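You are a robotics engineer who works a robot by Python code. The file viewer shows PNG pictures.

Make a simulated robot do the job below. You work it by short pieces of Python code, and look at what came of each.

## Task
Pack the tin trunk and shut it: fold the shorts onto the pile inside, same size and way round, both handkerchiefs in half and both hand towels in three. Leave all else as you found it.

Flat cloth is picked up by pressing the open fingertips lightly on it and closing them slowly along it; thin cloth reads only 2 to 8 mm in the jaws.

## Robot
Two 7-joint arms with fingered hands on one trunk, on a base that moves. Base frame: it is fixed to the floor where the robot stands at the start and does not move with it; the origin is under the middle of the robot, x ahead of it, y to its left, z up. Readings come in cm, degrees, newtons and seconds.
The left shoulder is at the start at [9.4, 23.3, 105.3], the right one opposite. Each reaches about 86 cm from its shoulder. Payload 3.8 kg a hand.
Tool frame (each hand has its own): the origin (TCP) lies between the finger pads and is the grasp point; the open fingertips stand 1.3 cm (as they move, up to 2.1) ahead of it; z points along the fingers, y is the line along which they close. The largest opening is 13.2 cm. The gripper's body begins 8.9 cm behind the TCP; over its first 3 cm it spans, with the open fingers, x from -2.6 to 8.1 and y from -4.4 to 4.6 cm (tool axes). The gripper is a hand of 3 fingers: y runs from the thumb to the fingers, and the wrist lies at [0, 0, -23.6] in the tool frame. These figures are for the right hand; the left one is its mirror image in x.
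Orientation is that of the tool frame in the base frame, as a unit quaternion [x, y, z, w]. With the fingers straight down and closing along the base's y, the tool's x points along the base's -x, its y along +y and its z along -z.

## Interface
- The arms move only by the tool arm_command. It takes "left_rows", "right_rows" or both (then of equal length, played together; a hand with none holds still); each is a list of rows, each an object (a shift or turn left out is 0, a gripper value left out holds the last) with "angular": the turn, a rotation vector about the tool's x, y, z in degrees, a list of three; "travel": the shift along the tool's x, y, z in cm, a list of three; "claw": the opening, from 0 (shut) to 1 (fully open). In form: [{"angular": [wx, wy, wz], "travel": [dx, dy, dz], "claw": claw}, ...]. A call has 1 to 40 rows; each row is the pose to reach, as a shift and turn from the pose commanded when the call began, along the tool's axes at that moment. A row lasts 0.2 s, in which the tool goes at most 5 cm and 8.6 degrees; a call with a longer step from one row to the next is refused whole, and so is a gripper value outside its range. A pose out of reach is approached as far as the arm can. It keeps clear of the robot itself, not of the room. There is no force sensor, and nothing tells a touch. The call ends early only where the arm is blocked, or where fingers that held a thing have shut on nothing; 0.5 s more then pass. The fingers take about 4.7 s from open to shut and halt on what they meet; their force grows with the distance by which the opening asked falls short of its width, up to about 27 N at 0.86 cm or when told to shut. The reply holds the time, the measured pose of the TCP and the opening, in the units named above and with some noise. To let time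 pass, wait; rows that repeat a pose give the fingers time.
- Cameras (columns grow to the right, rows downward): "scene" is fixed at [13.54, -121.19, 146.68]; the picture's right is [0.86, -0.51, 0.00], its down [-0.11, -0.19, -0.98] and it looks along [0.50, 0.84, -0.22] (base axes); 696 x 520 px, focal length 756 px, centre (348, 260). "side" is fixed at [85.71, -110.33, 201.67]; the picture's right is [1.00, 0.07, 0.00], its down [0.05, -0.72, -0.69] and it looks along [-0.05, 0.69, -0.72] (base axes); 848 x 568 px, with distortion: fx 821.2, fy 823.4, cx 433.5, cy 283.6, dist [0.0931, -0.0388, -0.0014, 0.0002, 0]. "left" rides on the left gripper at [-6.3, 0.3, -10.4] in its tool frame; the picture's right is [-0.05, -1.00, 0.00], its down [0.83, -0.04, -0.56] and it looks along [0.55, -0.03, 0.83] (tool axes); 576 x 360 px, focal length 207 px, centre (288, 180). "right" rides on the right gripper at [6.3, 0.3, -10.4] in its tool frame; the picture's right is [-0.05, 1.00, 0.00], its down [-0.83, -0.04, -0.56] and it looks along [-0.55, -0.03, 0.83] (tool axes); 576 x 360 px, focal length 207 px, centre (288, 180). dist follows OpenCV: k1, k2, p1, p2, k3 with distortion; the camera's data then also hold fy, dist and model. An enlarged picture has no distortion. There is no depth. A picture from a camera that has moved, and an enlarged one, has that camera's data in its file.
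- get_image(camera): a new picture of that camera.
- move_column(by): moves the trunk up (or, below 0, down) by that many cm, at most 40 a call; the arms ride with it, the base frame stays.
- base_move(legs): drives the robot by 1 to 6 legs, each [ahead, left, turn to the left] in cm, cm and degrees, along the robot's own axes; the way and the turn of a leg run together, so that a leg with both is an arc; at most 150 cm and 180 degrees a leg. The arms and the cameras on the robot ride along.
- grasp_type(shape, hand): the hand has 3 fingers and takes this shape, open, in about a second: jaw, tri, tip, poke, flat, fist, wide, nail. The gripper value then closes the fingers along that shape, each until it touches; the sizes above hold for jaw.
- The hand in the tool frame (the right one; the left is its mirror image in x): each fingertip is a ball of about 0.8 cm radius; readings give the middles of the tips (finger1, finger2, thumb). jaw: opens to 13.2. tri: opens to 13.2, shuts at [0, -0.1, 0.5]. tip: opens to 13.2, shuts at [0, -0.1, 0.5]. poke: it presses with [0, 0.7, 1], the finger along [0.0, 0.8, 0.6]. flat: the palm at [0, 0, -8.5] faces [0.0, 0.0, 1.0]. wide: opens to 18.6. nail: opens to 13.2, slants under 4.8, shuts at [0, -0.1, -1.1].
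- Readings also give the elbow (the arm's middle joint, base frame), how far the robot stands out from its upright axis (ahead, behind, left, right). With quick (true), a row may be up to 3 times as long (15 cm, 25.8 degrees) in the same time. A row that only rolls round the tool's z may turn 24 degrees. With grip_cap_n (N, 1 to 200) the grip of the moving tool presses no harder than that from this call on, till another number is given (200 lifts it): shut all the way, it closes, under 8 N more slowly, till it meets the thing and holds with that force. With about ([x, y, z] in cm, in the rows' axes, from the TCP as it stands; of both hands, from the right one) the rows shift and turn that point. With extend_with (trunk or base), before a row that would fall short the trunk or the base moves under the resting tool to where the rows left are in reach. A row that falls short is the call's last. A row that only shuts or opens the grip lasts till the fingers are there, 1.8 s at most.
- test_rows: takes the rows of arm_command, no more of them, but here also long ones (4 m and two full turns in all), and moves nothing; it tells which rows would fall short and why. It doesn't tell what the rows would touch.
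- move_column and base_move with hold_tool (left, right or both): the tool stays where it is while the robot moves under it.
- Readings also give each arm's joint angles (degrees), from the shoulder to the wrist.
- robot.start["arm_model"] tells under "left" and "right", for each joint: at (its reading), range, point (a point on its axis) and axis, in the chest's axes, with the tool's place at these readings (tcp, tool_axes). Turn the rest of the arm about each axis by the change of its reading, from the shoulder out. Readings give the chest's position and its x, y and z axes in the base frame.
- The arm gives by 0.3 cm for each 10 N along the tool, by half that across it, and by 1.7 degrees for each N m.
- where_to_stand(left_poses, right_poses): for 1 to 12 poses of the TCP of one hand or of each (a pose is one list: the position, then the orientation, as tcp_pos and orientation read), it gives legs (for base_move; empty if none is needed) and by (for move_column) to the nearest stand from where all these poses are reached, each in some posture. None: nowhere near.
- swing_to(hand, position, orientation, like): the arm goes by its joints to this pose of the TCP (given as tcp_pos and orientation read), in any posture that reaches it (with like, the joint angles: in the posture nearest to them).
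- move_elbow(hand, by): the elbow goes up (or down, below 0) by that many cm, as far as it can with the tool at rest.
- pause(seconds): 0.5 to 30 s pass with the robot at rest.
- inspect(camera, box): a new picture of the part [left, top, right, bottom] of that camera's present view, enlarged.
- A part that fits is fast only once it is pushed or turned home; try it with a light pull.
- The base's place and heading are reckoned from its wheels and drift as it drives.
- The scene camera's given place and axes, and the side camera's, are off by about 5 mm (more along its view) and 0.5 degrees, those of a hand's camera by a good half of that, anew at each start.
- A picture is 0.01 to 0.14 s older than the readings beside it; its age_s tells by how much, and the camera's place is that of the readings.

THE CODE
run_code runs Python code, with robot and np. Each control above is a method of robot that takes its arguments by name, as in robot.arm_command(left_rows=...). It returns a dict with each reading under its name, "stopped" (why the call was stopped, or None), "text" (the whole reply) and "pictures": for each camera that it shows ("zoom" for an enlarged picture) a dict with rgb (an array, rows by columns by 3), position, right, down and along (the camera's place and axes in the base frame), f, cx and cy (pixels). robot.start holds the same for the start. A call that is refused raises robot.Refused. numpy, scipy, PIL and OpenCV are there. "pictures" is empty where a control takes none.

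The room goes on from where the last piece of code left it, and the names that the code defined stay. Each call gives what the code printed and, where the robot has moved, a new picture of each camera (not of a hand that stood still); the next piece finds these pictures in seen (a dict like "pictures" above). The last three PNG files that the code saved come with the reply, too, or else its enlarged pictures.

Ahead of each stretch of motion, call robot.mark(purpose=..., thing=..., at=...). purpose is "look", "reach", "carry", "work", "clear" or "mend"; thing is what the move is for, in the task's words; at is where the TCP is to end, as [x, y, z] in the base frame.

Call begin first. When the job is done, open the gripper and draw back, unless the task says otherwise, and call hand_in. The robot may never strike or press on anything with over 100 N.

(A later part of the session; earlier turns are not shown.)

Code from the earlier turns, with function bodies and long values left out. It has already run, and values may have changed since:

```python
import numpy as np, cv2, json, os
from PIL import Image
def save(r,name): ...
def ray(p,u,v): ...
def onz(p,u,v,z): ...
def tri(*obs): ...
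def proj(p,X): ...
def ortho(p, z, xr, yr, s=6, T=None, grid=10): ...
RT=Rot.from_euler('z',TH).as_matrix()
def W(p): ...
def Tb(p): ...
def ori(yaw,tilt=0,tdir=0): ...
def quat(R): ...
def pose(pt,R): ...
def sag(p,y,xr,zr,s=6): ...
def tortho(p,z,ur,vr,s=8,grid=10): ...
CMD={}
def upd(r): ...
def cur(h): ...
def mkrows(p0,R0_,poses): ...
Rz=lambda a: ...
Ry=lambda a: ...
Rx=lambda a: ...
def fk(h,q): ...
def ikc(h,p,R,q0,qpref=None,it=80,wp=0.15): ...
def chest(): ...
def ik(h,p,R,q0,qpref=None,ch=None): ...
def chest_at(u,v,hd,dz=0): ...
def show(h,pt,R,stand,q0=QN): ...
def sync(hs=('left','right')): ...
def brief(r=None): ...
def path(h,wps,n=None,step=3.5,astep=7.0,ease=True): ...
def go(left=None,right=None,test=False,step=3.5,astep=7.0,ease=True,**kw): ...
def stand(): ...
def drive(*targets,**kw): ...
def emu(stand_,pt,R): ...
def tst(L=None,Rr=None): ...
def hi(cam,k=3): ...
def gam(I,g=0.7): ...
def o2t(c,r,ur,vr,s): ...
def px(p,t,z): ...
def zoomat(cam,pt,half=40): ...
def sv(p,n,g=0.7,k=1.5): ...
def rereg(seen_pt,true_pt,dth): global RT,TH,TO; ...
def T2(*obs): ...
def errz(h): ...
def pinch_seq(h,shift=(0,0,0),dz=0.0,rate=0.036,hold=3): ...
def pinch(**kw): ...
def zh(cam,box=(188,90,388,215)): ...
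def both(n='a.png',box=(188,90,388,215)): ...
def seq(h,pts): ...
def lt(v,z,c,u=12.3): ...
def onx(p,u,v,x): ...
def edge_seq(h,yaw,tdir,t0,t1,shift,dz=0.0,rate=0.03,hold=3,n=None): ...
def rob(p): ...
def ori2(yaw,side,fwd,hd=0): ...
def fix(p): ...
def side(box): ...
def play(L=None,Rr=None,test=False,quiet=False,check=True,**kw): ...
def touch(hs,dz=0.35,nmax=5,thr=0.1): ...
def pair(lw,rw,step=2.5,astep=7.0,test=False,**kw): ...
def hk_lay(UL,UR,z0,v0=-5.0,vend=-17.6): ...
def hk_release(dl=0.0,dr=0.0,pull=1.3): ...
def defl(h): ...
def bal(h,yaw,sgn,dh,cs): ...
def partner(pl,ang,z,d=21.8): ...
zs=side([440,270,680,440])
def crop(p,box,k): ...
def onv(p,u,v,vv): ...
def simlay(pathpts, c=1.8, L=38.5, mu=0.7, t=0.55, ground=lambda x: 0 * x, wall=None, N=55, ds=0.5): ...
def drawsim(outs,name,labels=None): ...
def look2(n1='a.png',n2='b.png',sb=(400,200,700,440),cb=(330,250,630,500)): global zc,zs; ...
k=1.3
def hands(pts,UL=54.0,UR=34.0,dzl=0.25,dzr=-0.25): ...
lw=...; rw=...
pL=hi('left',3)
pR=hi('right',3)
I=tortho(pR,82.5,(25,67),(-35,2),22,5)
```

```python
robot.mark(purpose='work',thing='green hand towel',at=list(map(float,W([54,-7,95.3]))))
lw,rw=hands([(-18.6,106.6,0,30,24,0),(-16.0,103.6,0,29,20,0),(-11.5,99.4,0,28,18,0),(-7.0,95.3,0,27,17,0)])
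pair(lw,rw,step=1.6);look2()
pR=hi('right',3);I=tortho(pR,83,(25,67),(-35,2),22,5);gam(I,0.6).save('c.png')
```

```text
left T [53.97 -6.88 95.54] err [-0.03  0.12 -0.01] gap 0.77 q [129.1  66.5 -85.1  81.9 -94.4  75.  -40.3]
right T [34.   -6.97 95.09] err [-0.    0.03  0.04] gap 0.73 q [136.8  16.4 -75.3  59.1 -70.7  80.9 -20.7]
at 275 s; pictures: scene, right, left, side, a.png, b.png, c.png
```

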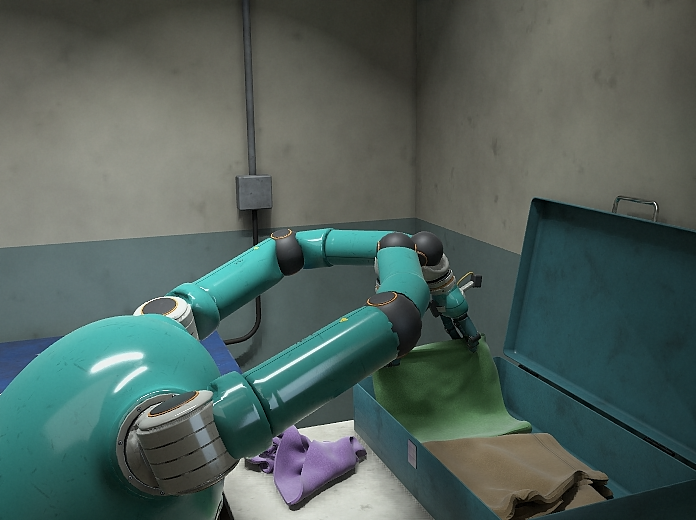

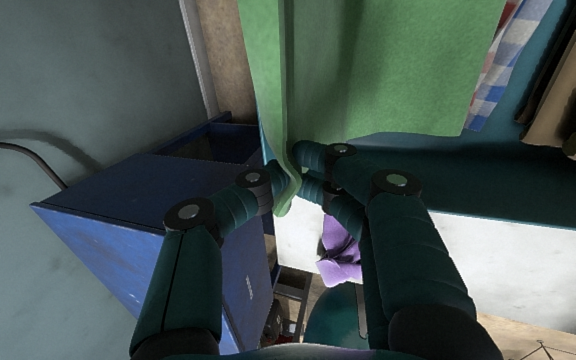

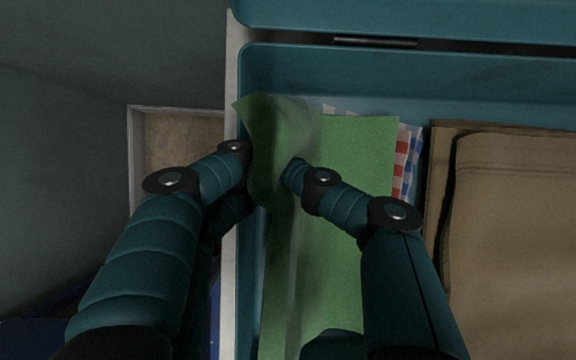

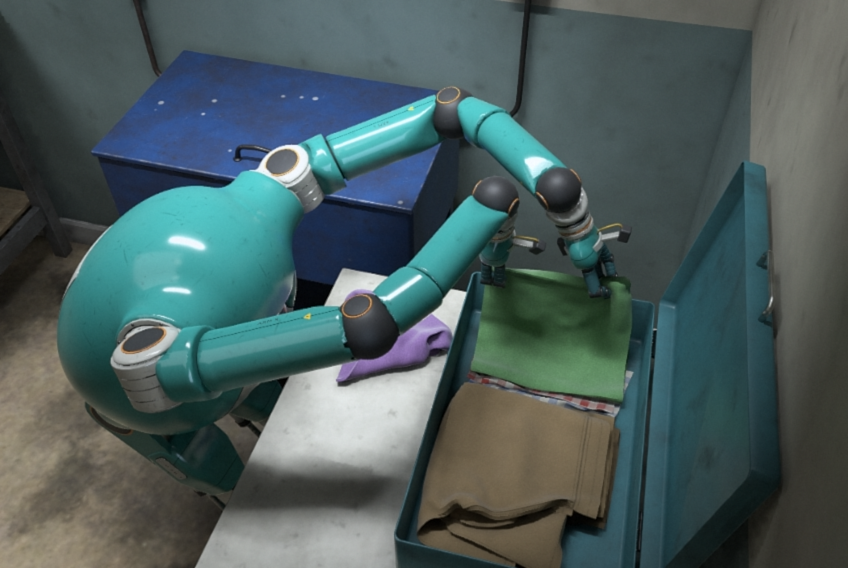

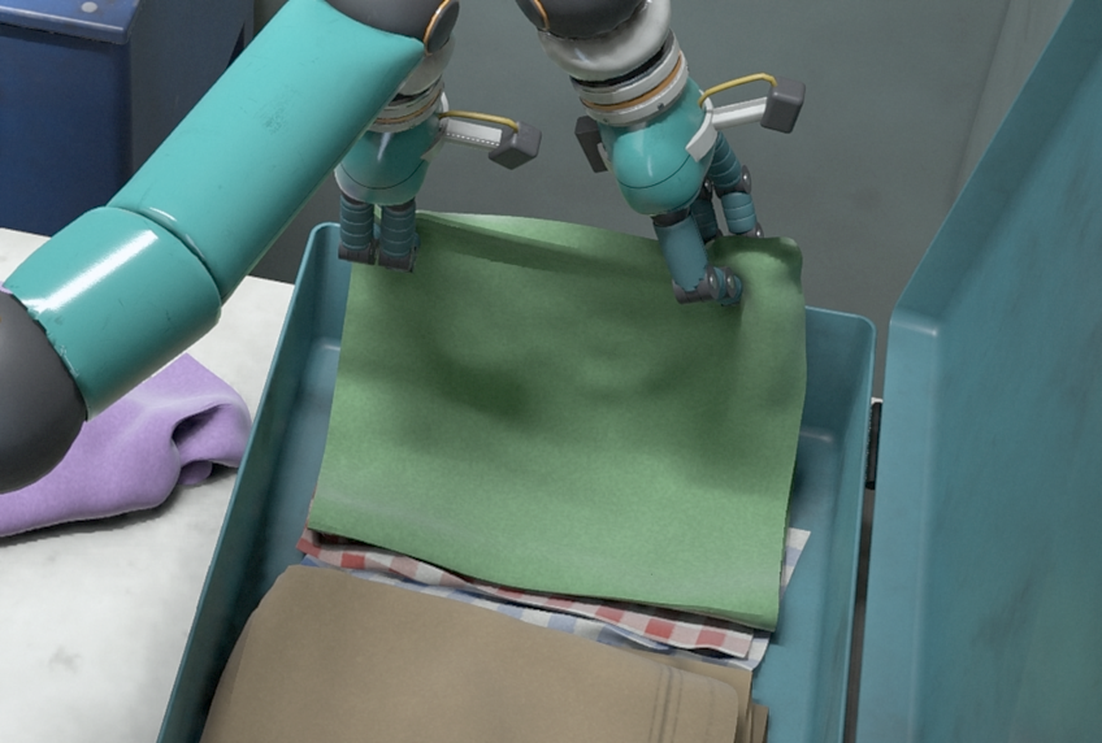

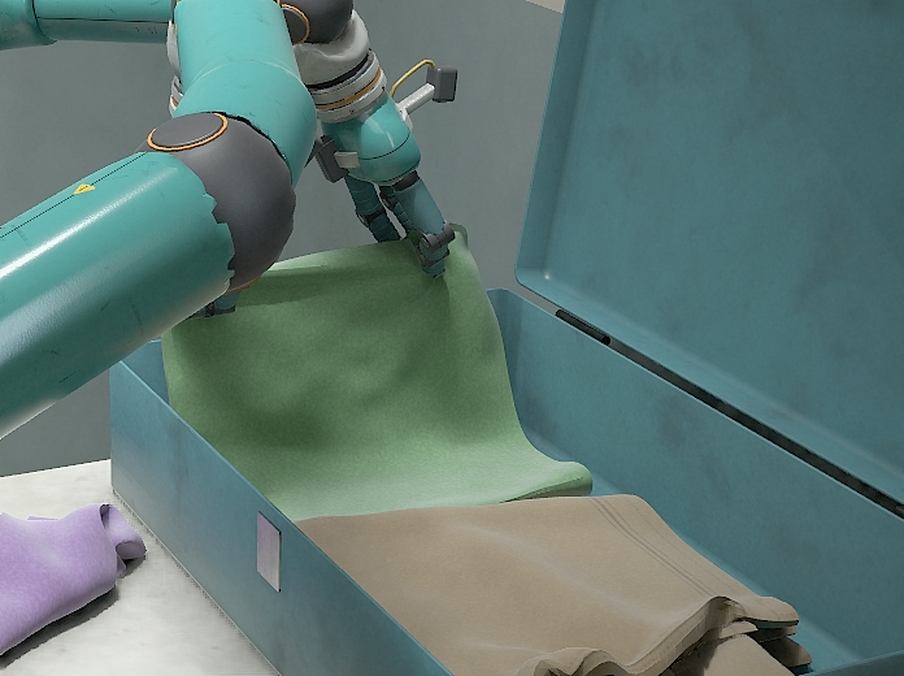

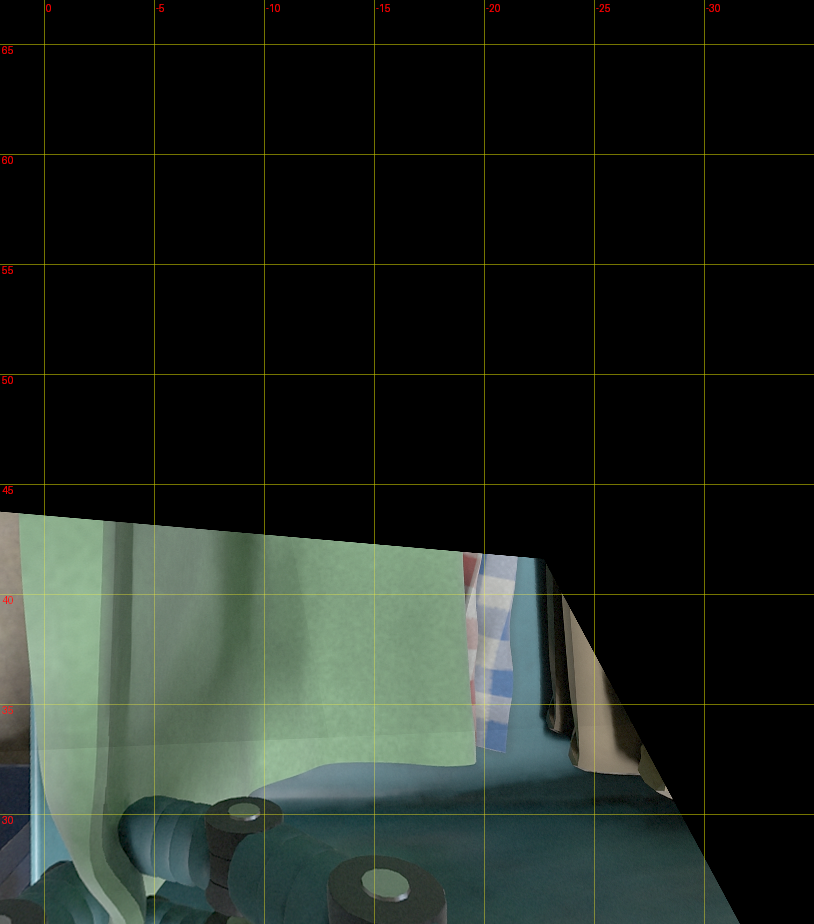

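```python
def onu(p,u,v,uu):
    o,d=ray(p,u,v);o=Tb(o);d=d@RT;return (o+d*(uu-o[0])/d[0])
X=T2((zs,778/k,620/k),(zc,591/k,480/k));T2((zs,800/k,245/k),(zc,466/k,230/k))
pts=np.array([onu(zc,a/k,b/k,X[0]) for a,b in [(589,492),(591,476),(580,463),(555,460),(535,448),(519,422),(508,375),(498,325),(480,275),(466,230)]])
print(pts.round(1),np.cumsum(np.linalg.norm(np.diff(pts,axis=0),axis=1)).round(1))
pL=hi('left',3);I=tortho(pL,83,(25,67),(-35,2),22,5);gam(I,0.6).save('a.png')
```

```text
[ 59.46 -20.84  82.92] [0.24, 0.24]
[56.97 -5.88 97.49] [0.57, 0.57]
[[ 59.5 -21.   81.9]
 [ 59.5 -21.2  83.2]
 [ 59.5 -19.7  83.6]
 [ 59.5 -16.6  82.5]
 [ 59.5 -13.8  82.2]
 [ 59.5 -11.5  83.4]
 [ 59.5  -9.7  86.4]
 [ 59.5  -7.9  89.8]
 [ 59.5  -5.   92.9]
 [ 59.5  -2.6  95.8]] [ 1.3  2.8  6.2  8.9 11.5 15.1 18.9 23.1 26.9]
at 275 s; pictures: a.png
```

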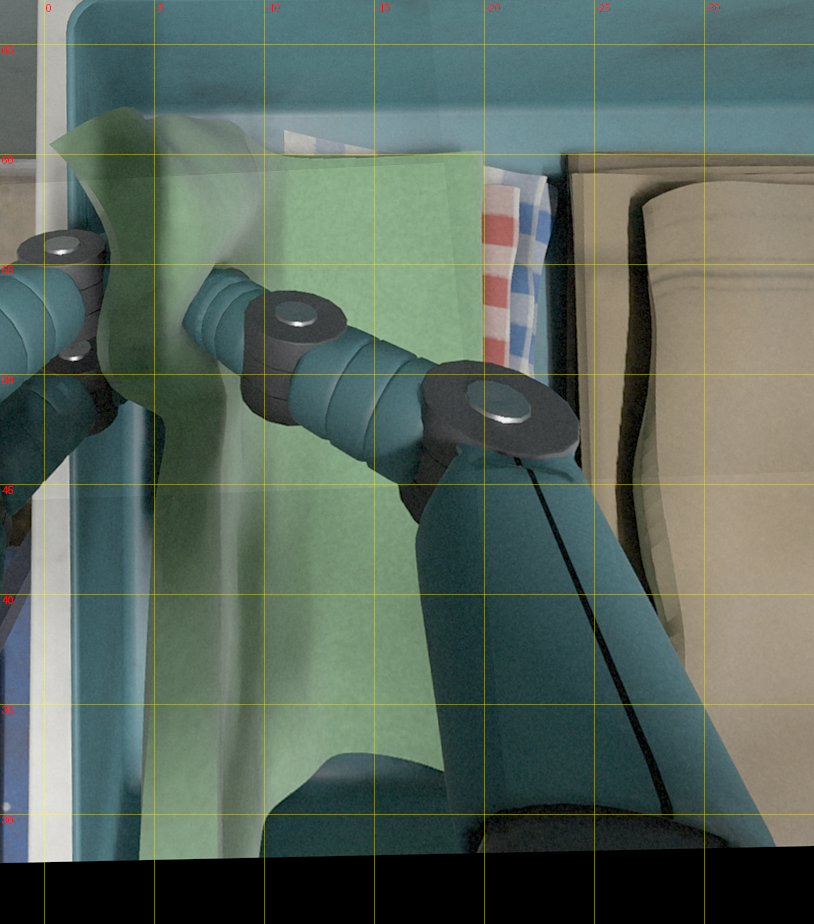

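```python
robot.mark(purpose='work',thing='green hand towel',at=list(map(float,W([54,-16.8,85.8]))))
lw,rw=hands([(-6.4,93.4,2,27,17,0),(-8.3,91.0,6,26,18,1),(-12.6,87.6,12,25,20,3),(-16.8,85.5,16,25,20,4)])
pair(lw,rw,step=1.4);look2()
pL=hi('left',3);sv(pL,'c.png',0.6,0.7)
```

```text
left T [ 54.   -16.8   85.74] err [ 0.   -0.   -0.01] gap 0.77 q [ 127.5   40.5  -94.4   68.3 -102.9   81.8  -25. ]
right T [ 33.97 -16.83  85.21] err [-0.03 -0.03 -0.04] gap 0.73 q [124.9  36.2 -81.6  89.8 -80.5  65.5 -14.7]
at 278 s; pictures: scene, right, left, side, a.png, b.png, c.png
```

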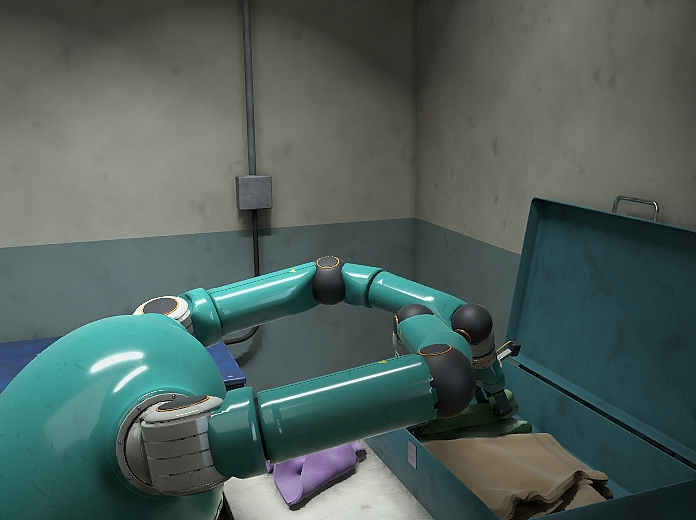

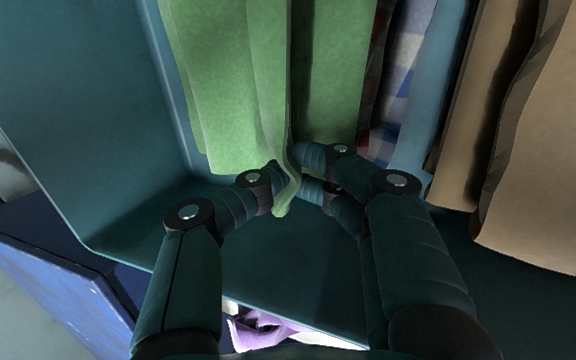

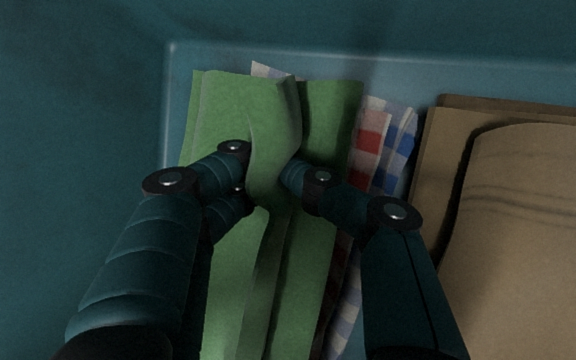

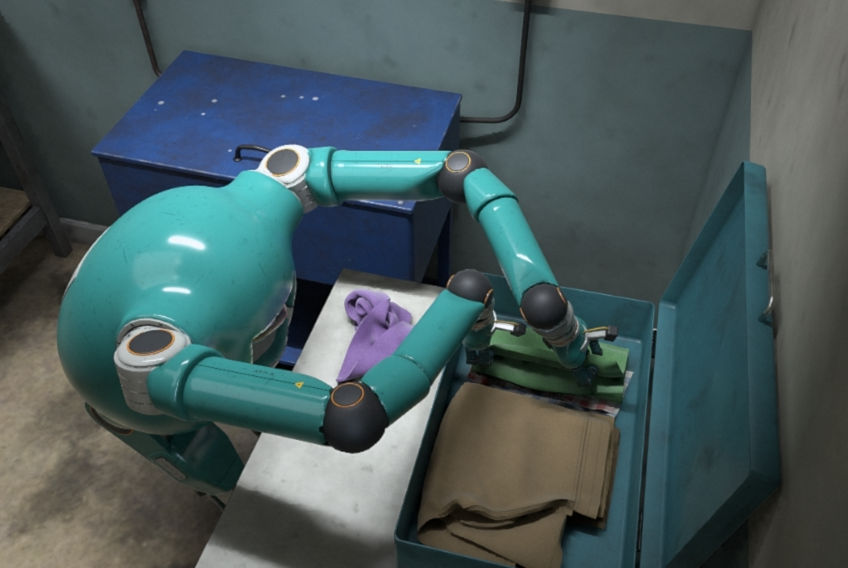

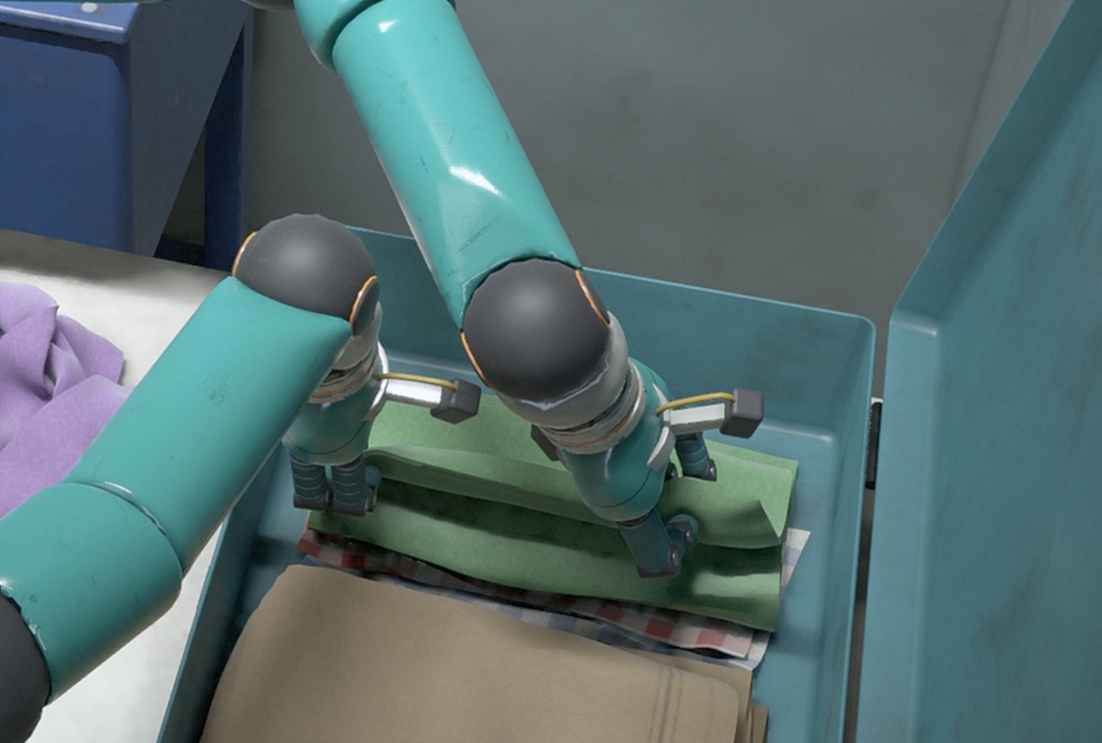

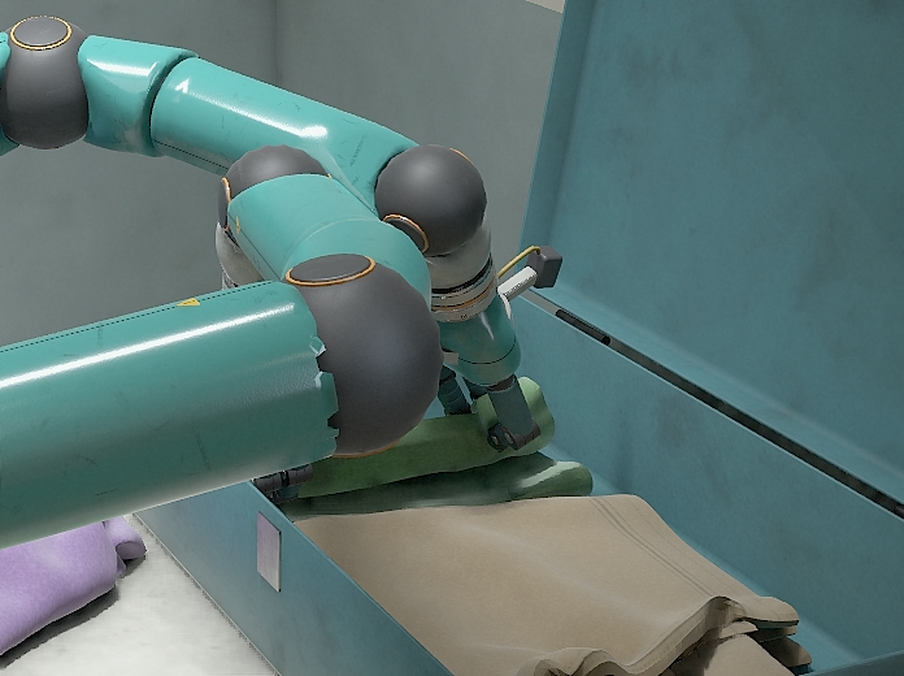

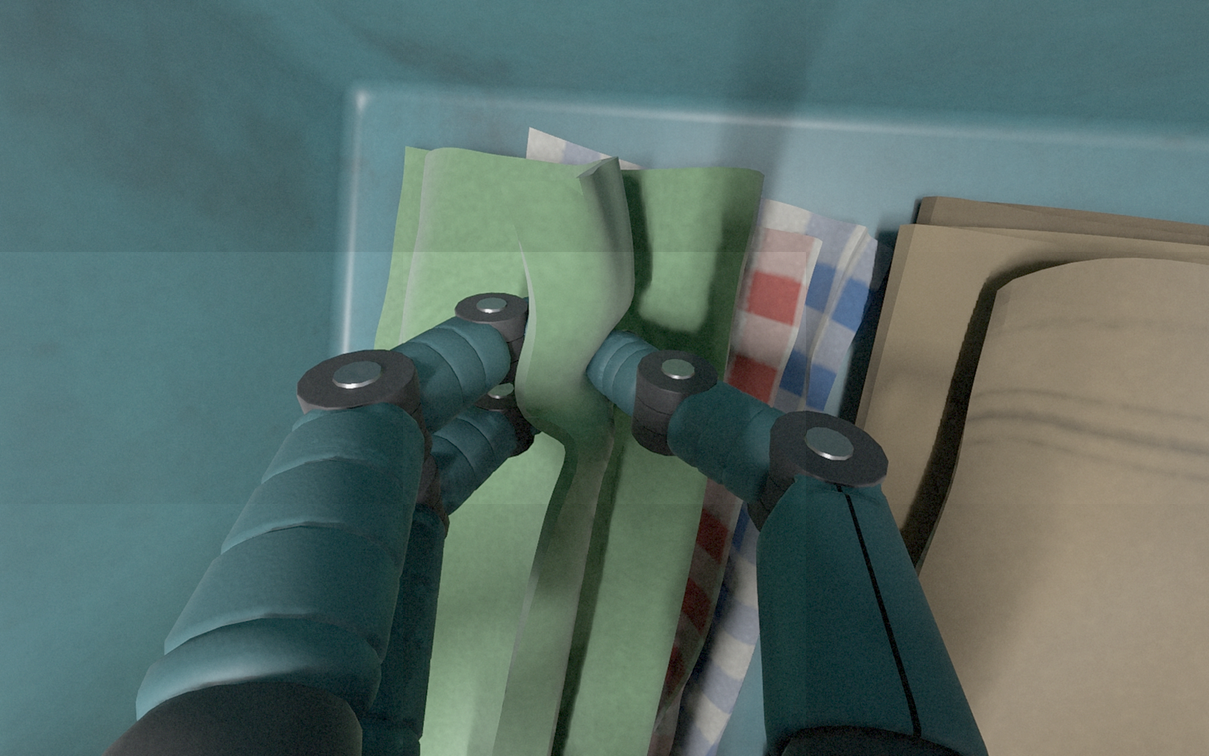

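```python
I=tortho(pL,83,(45,67),(-30,2),30,2);gam(I,0.6).save('a.png')
pR=hi('right',3);I=tortho(pR,83,(25,47),(-30,2),30,2);gam(I,0.6).save('b.png');sv(pR,'c.png',0.6,0.7)
T2((pL,580/.7,176/.7),(zs,757/k,500/k))
```

```text
[ 57.37 -16.57  88.62] [0.59, 0.59]
at 278 s; pictures: a.png, b.png, c.png
```

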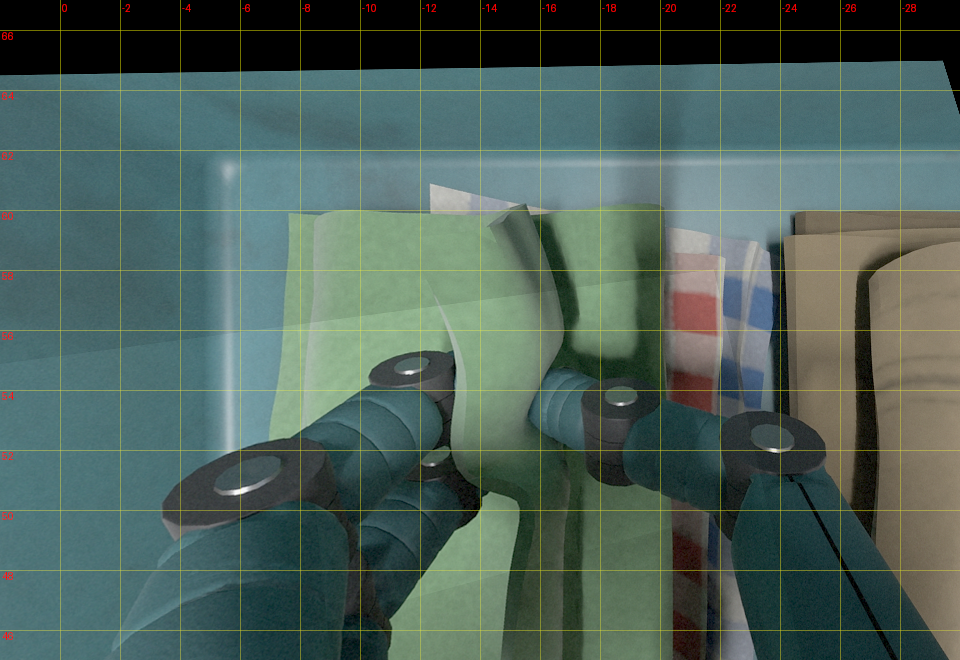

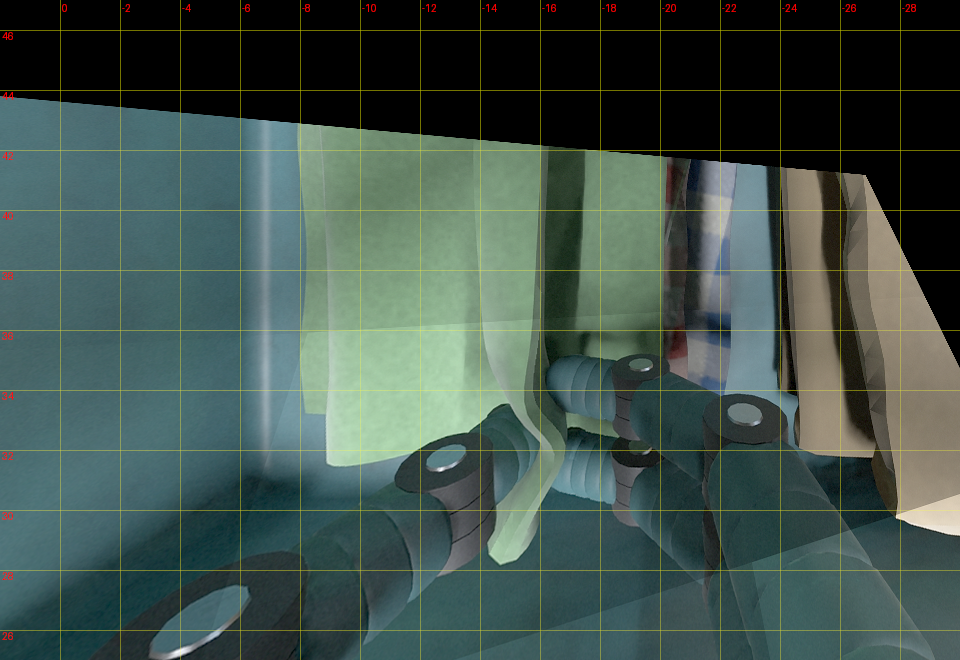

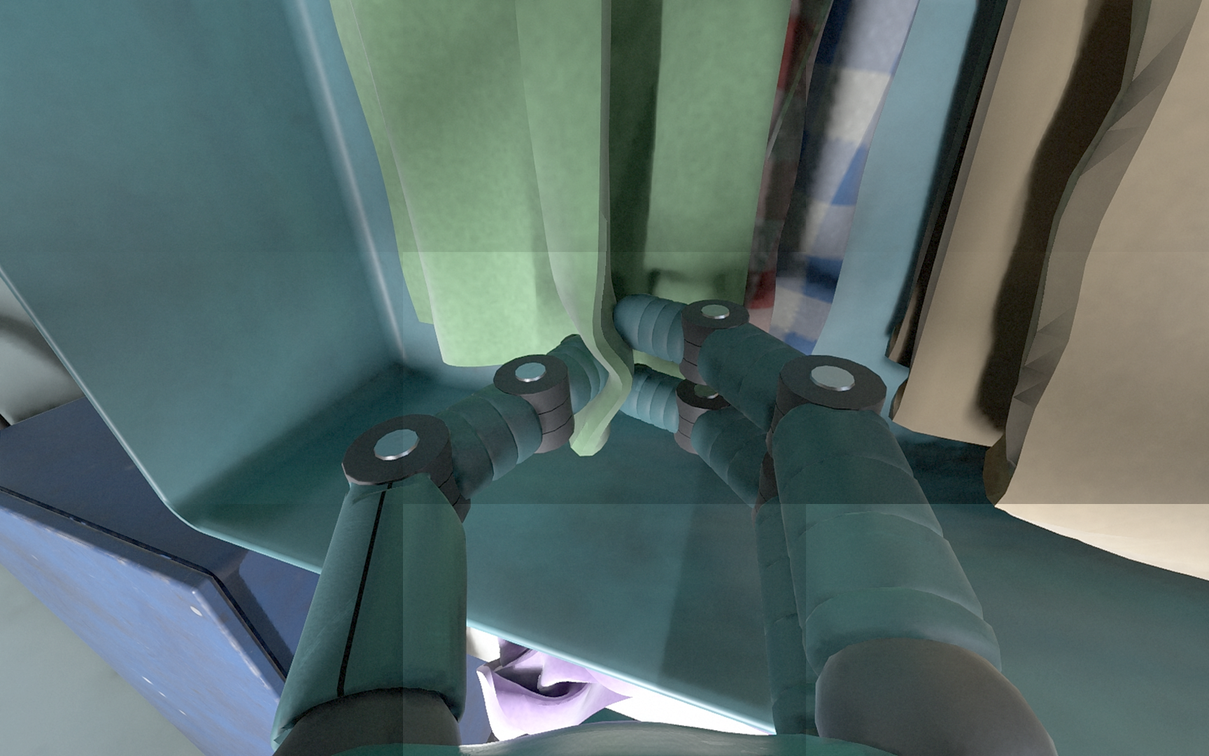

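```python
robot.mark(purpose='clear',thing='green hand towel',at=list(map(float,W([52,-19,97]))))
st_=[(-17.0,85.4,16,0),(-17.3,85.4,13,0.14),(-17.9,85.4,9,0.17),(-18.6,85.4,5,0.17),(-19.4,85.45,1,0.17),(-20.2,85.6,-3,0.17),(-20.8,86.2,-5,0.17),(-21.0,87.8,-6,0.17),(-20.6,90.5,-5,0.17),(-20,93.5,-3,0.17),(-19.5,96,-1,0.17),(-19.2,97.3,0,0.17)]
L=seq('left',[([54-max(0,z-90)*0.3,v,z+0.25],ori2(0,s,25),c) for v,z,s,c in st_])
Rr=seq('right',[([34-max(0,z-92)*0.5,v,z-0.25],ori2(180,s+4+max(0,z-88)*0.8,3),c) for v,z,s,c in st_])
play(L,Rr);look2()
pL=hi('left',3);I=tortho(pL,83.5,(25,67),(-35,2),22,5);gam(I,0.6).save('c.png')
```

```text
left T [ 51.88 -19.19  97.56] err [0.07 0.01 0.01] gap 2.2 q [134.3  50.8 -84.7  75.5 -92.5  81.1 -31.5]
right T [ 31.27 -19.23  97.12] err [-0.08 -0.03  0.07] gap 2.27 q [138.3  38.  -77.9  87.6 -69.3  82.5 -13.3]
at 281 s; pictures: scene, right, left, side, a.png, b.png, c.png
```

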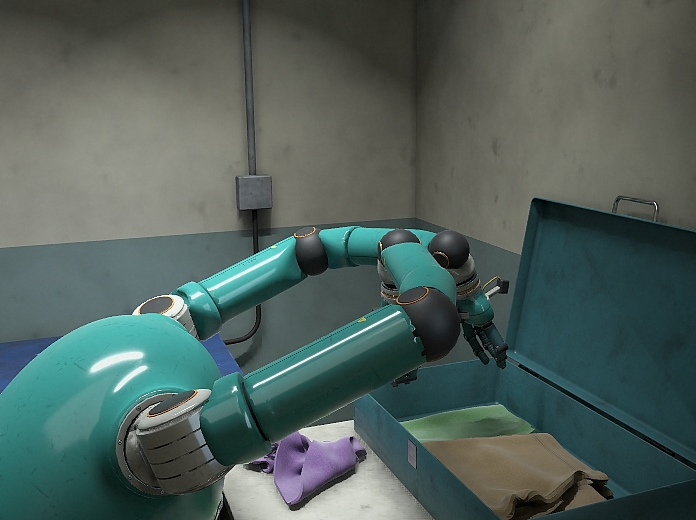

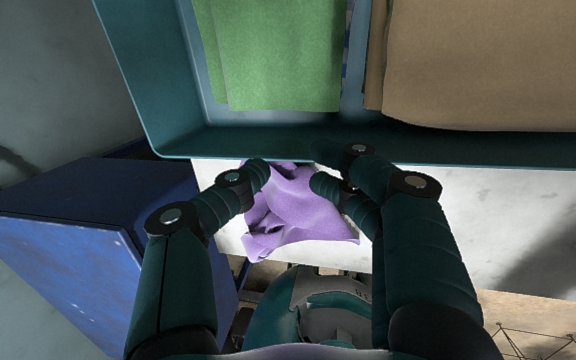

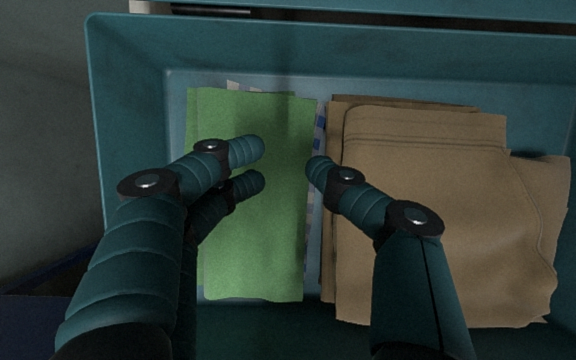

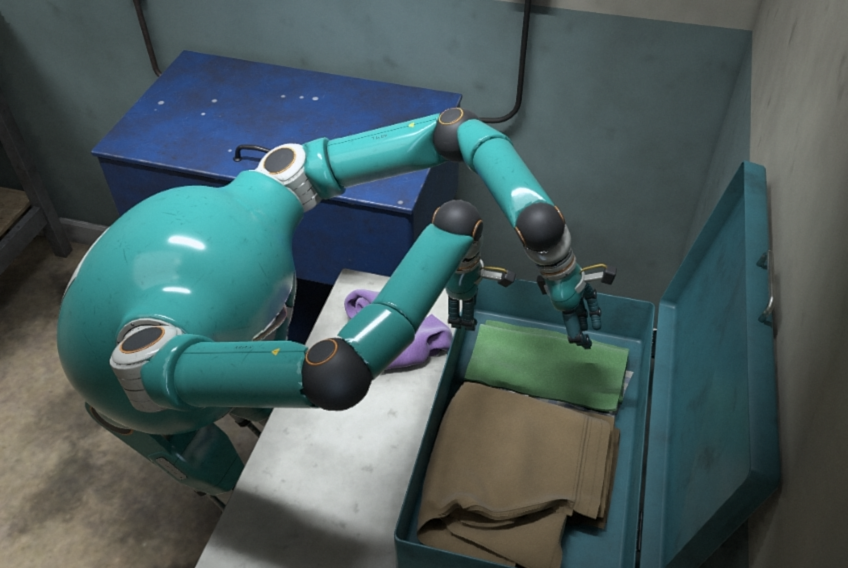

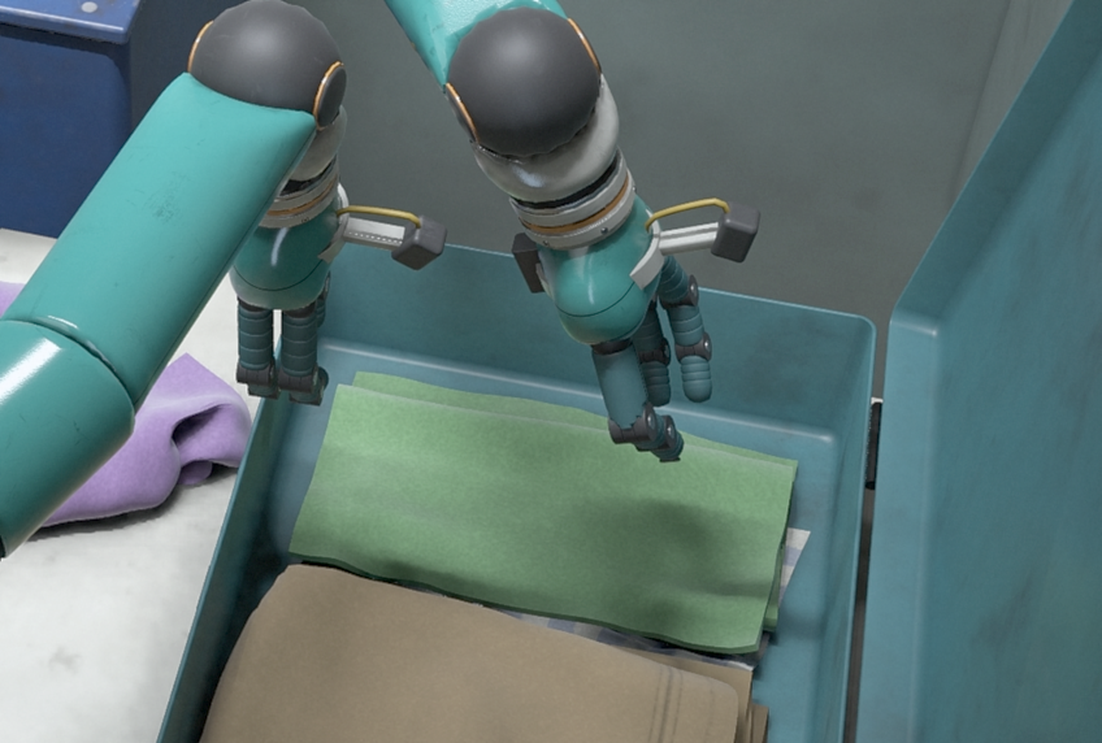

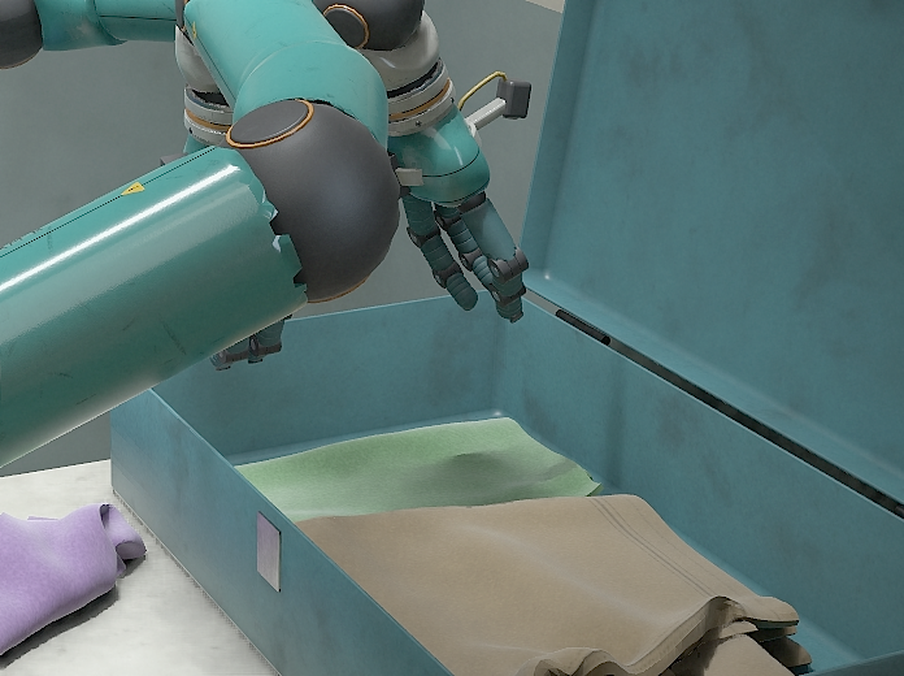

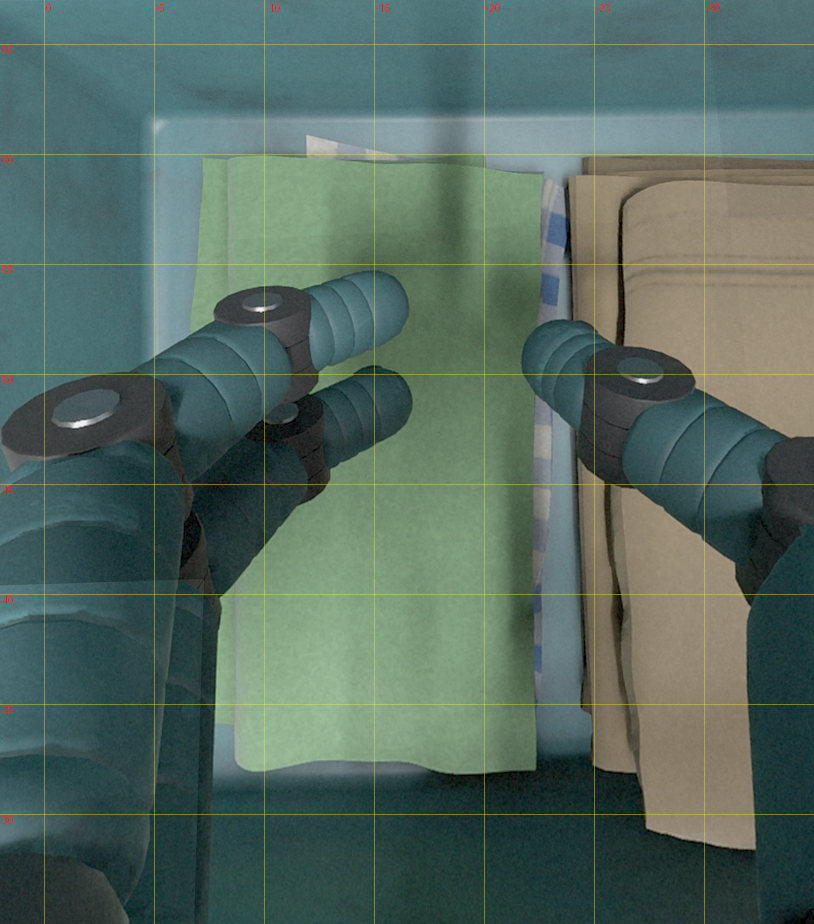

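```python
pR=hi('right',3)
def pxo(p,u,v,z): return tuple(px(p,(u,v),z))
T2((zs,757/k,648/k),(zc,601/k,484/k),(pL,*pxo(pL,59.2,-22.7,83.5)))
T2((zs,290/k,552/k),(pR,340*3,112*3),(pL,*pxo(pL,32,-22.3,83.5)))
T2((zs,338/k,386/k),(pR,230*3,110*3),(pL,*pxo(pL,32.1,-8.9,83.5)))
T2((zs,357/k,372/k),(pR,213*3,103*3))
T2((zs,797/k,461/k),(pL,*pxo(pL,59.8,-7.2,83.5)))
I=tortho(pR,83.5,(25,47),(-30,2),30,2);gam(I,0.6).save('a.png')
zc2=fix(robot.inspect(camera='scene',box=[470,385,560,452])['pictures']['zoom']);sv(zc2,'b.png',0.6,1.3)
```

```text
[ 58.88 -22.93  83.38] [0.56, 0.23, 0.4]
[ 31.23 -22.37  82.34] [0.15, 0.17, 0.15]
[31.2  -8.49 81.97] [0.34, 0.26, 0.27]
[31.36 -3.08 76.94] [0.03, 0.03]
[59.96 -6.23 80.69] [0.58, 0.58]
at 281 s; pictures: a.png, b.png
```

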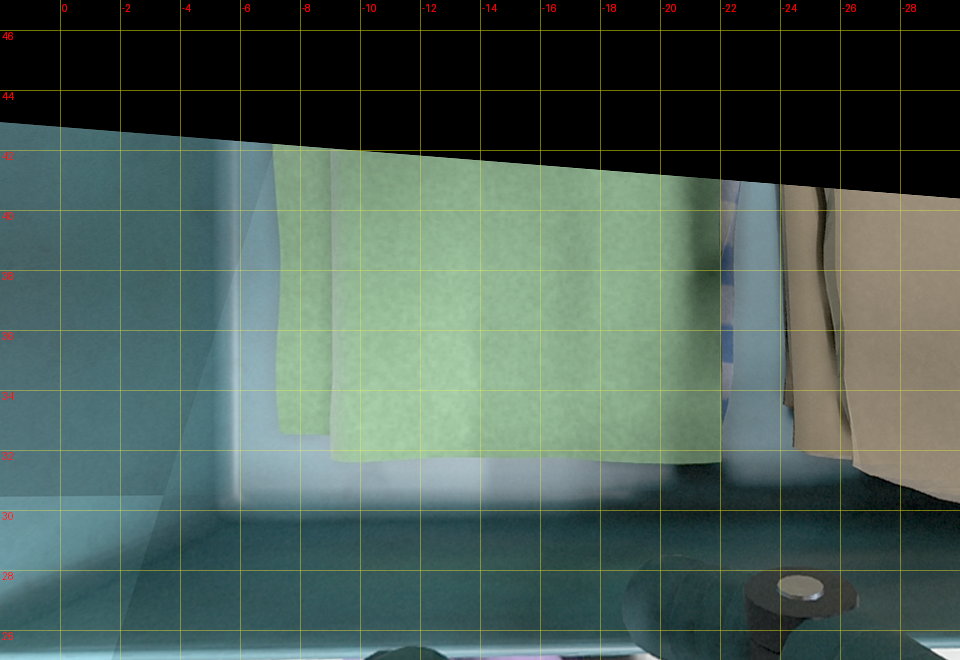

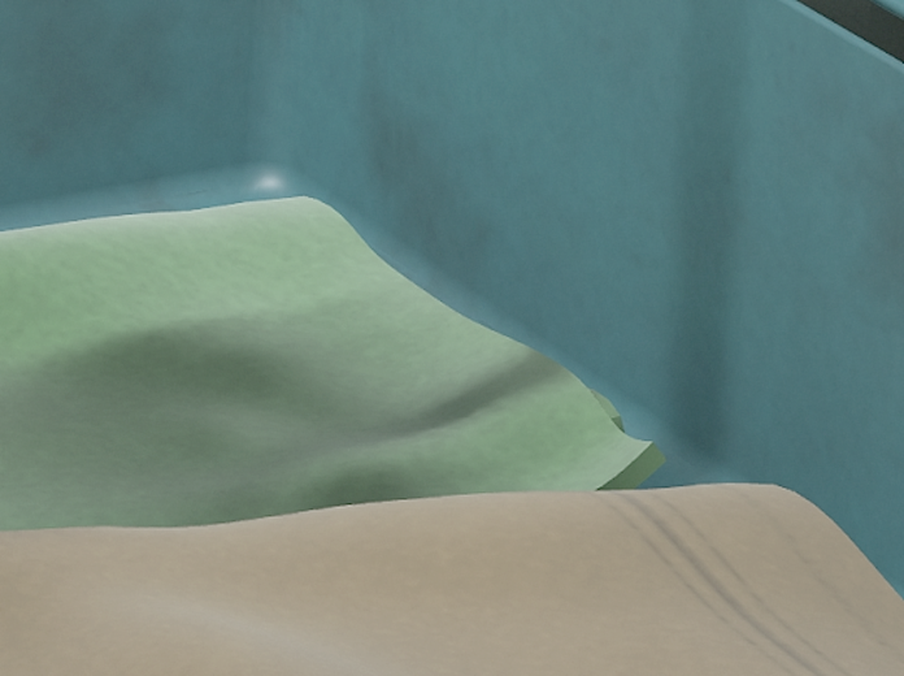

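```python
robot.mark(purpose='mend',thing='green hand towel',at=list(map(float,W([55,-15.6,84.3]))))
pair([([54.5,-16.5,90],ori2(0,2,23)),([55,-15.6,84.5],ori2(0,3,22))],[([35.3,-13.5,90],ori2(180,10,8)),([36.3,-12,84.0],ori2(180,10,8))],step=2.2)
touch(['left','right'],dz=0.25,nmax=4,thr=0.07)
both('a.png',(150,60,430,235))
```

```text
left T [ 55.05 -15.65  84.45] err [ 0.05 -0.05 -0.05] gap 2.2 q [122.4  48.1 -88.3  69.8 -97.7  72.6 -34.4]
right T [ 36.31 -12.    83.96] err [ 0.01 -0.   -0.04] gap 2.27 q [130.1  20.9 -85.9  72.8 -82.9  71.4 -15. ]
left T [ 55.04 -15.58  83.59] err [0.04 0.02 0.09] gap 2.2 q [121.7  48.  -88.5  69.9 -98.2  71.9 -34. ]
right T [ 36.27 -12.01  83.09] err [-0.03 -0.01  0.09] gap 2.27 q [129.4  20.8 -86.3  73.1 -83.5  70.7 -14.7]
at 285 s; pictures: scene, right, left, side, a.png
```

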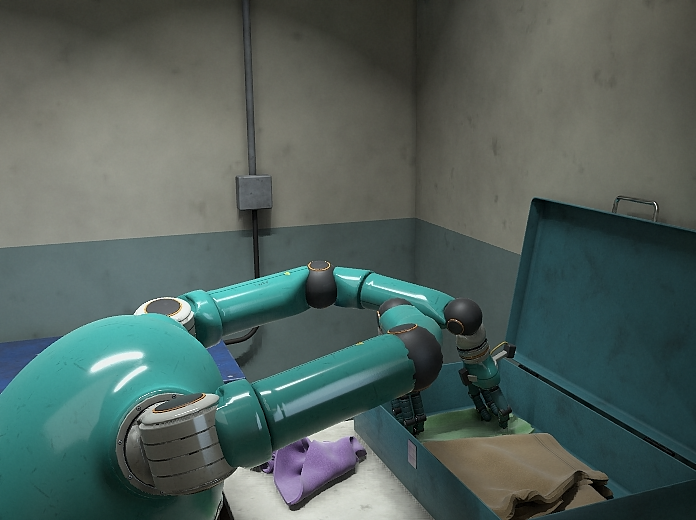

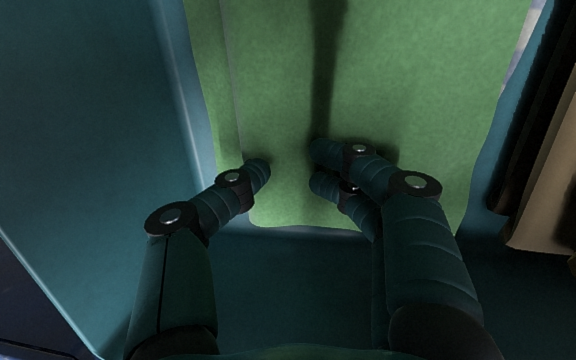

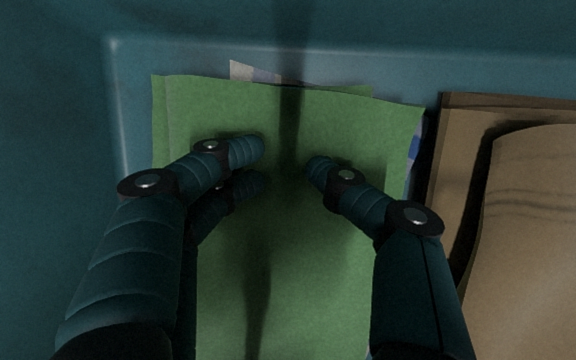

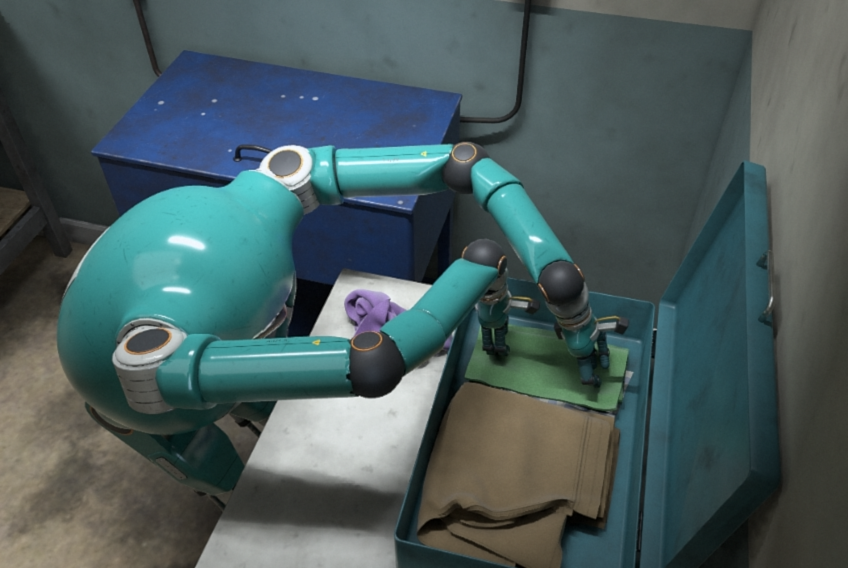

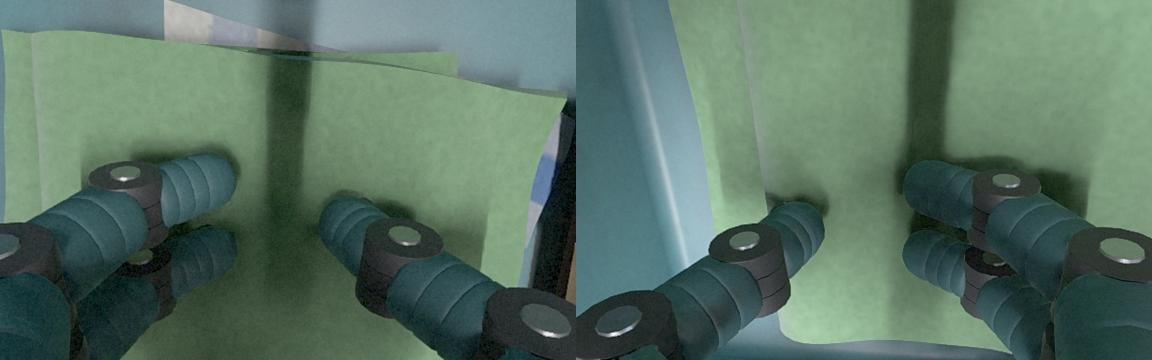

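```python
def slide(dv,dz=0,n=4):
    L=[(CMD['left'][0]+RT@np.array([0,dv*i/n,dz]),CMD['left'][1],None) for i in range(1,n+1)]
    Rr=[(CMD['right'][0]+RT@np.array([0,dv*i/n,dz]),CMD['right'][1],None) for i in range(1,n+1)]
    play(L,Rr)
p0L=hi('left',2);p0R=hi('right',2)
slide(1.3,0.03)
p1L=hi('left',2);p1R=hi('right',2)
def two(pa,pb,z,ur,vr,s,n):
    gam(Image.fromarray(np.vstack([np.array(tortho(pa,z,ur,vr,s,2)),np.array(tortho(pb,z,ur,vr,s,2))])),0.6).save(n)
two(p0L,p1L,82,(50,64),(-28,-2),30,'a.png');two(p0R,p1R,82,(29,43),(-28,-2),30,'b.png')
```

```text
left T [ 55.01 -14.35  83.59] err [ 0.01 -0.05  0.06] gap 2.2 q [121.3  49.9 -88.4  71.2 -98.2  71.6 -34.5]
right T [ 36.23 -10.74  83.11] err [-0.07 -0.04  0.08] gap 2.27 q [129.7  18.4 -86.1  70.2 -83.3  71.1 -15.2]
at 286 s; pictures: scene, right, left, side, a.png, b.png
```

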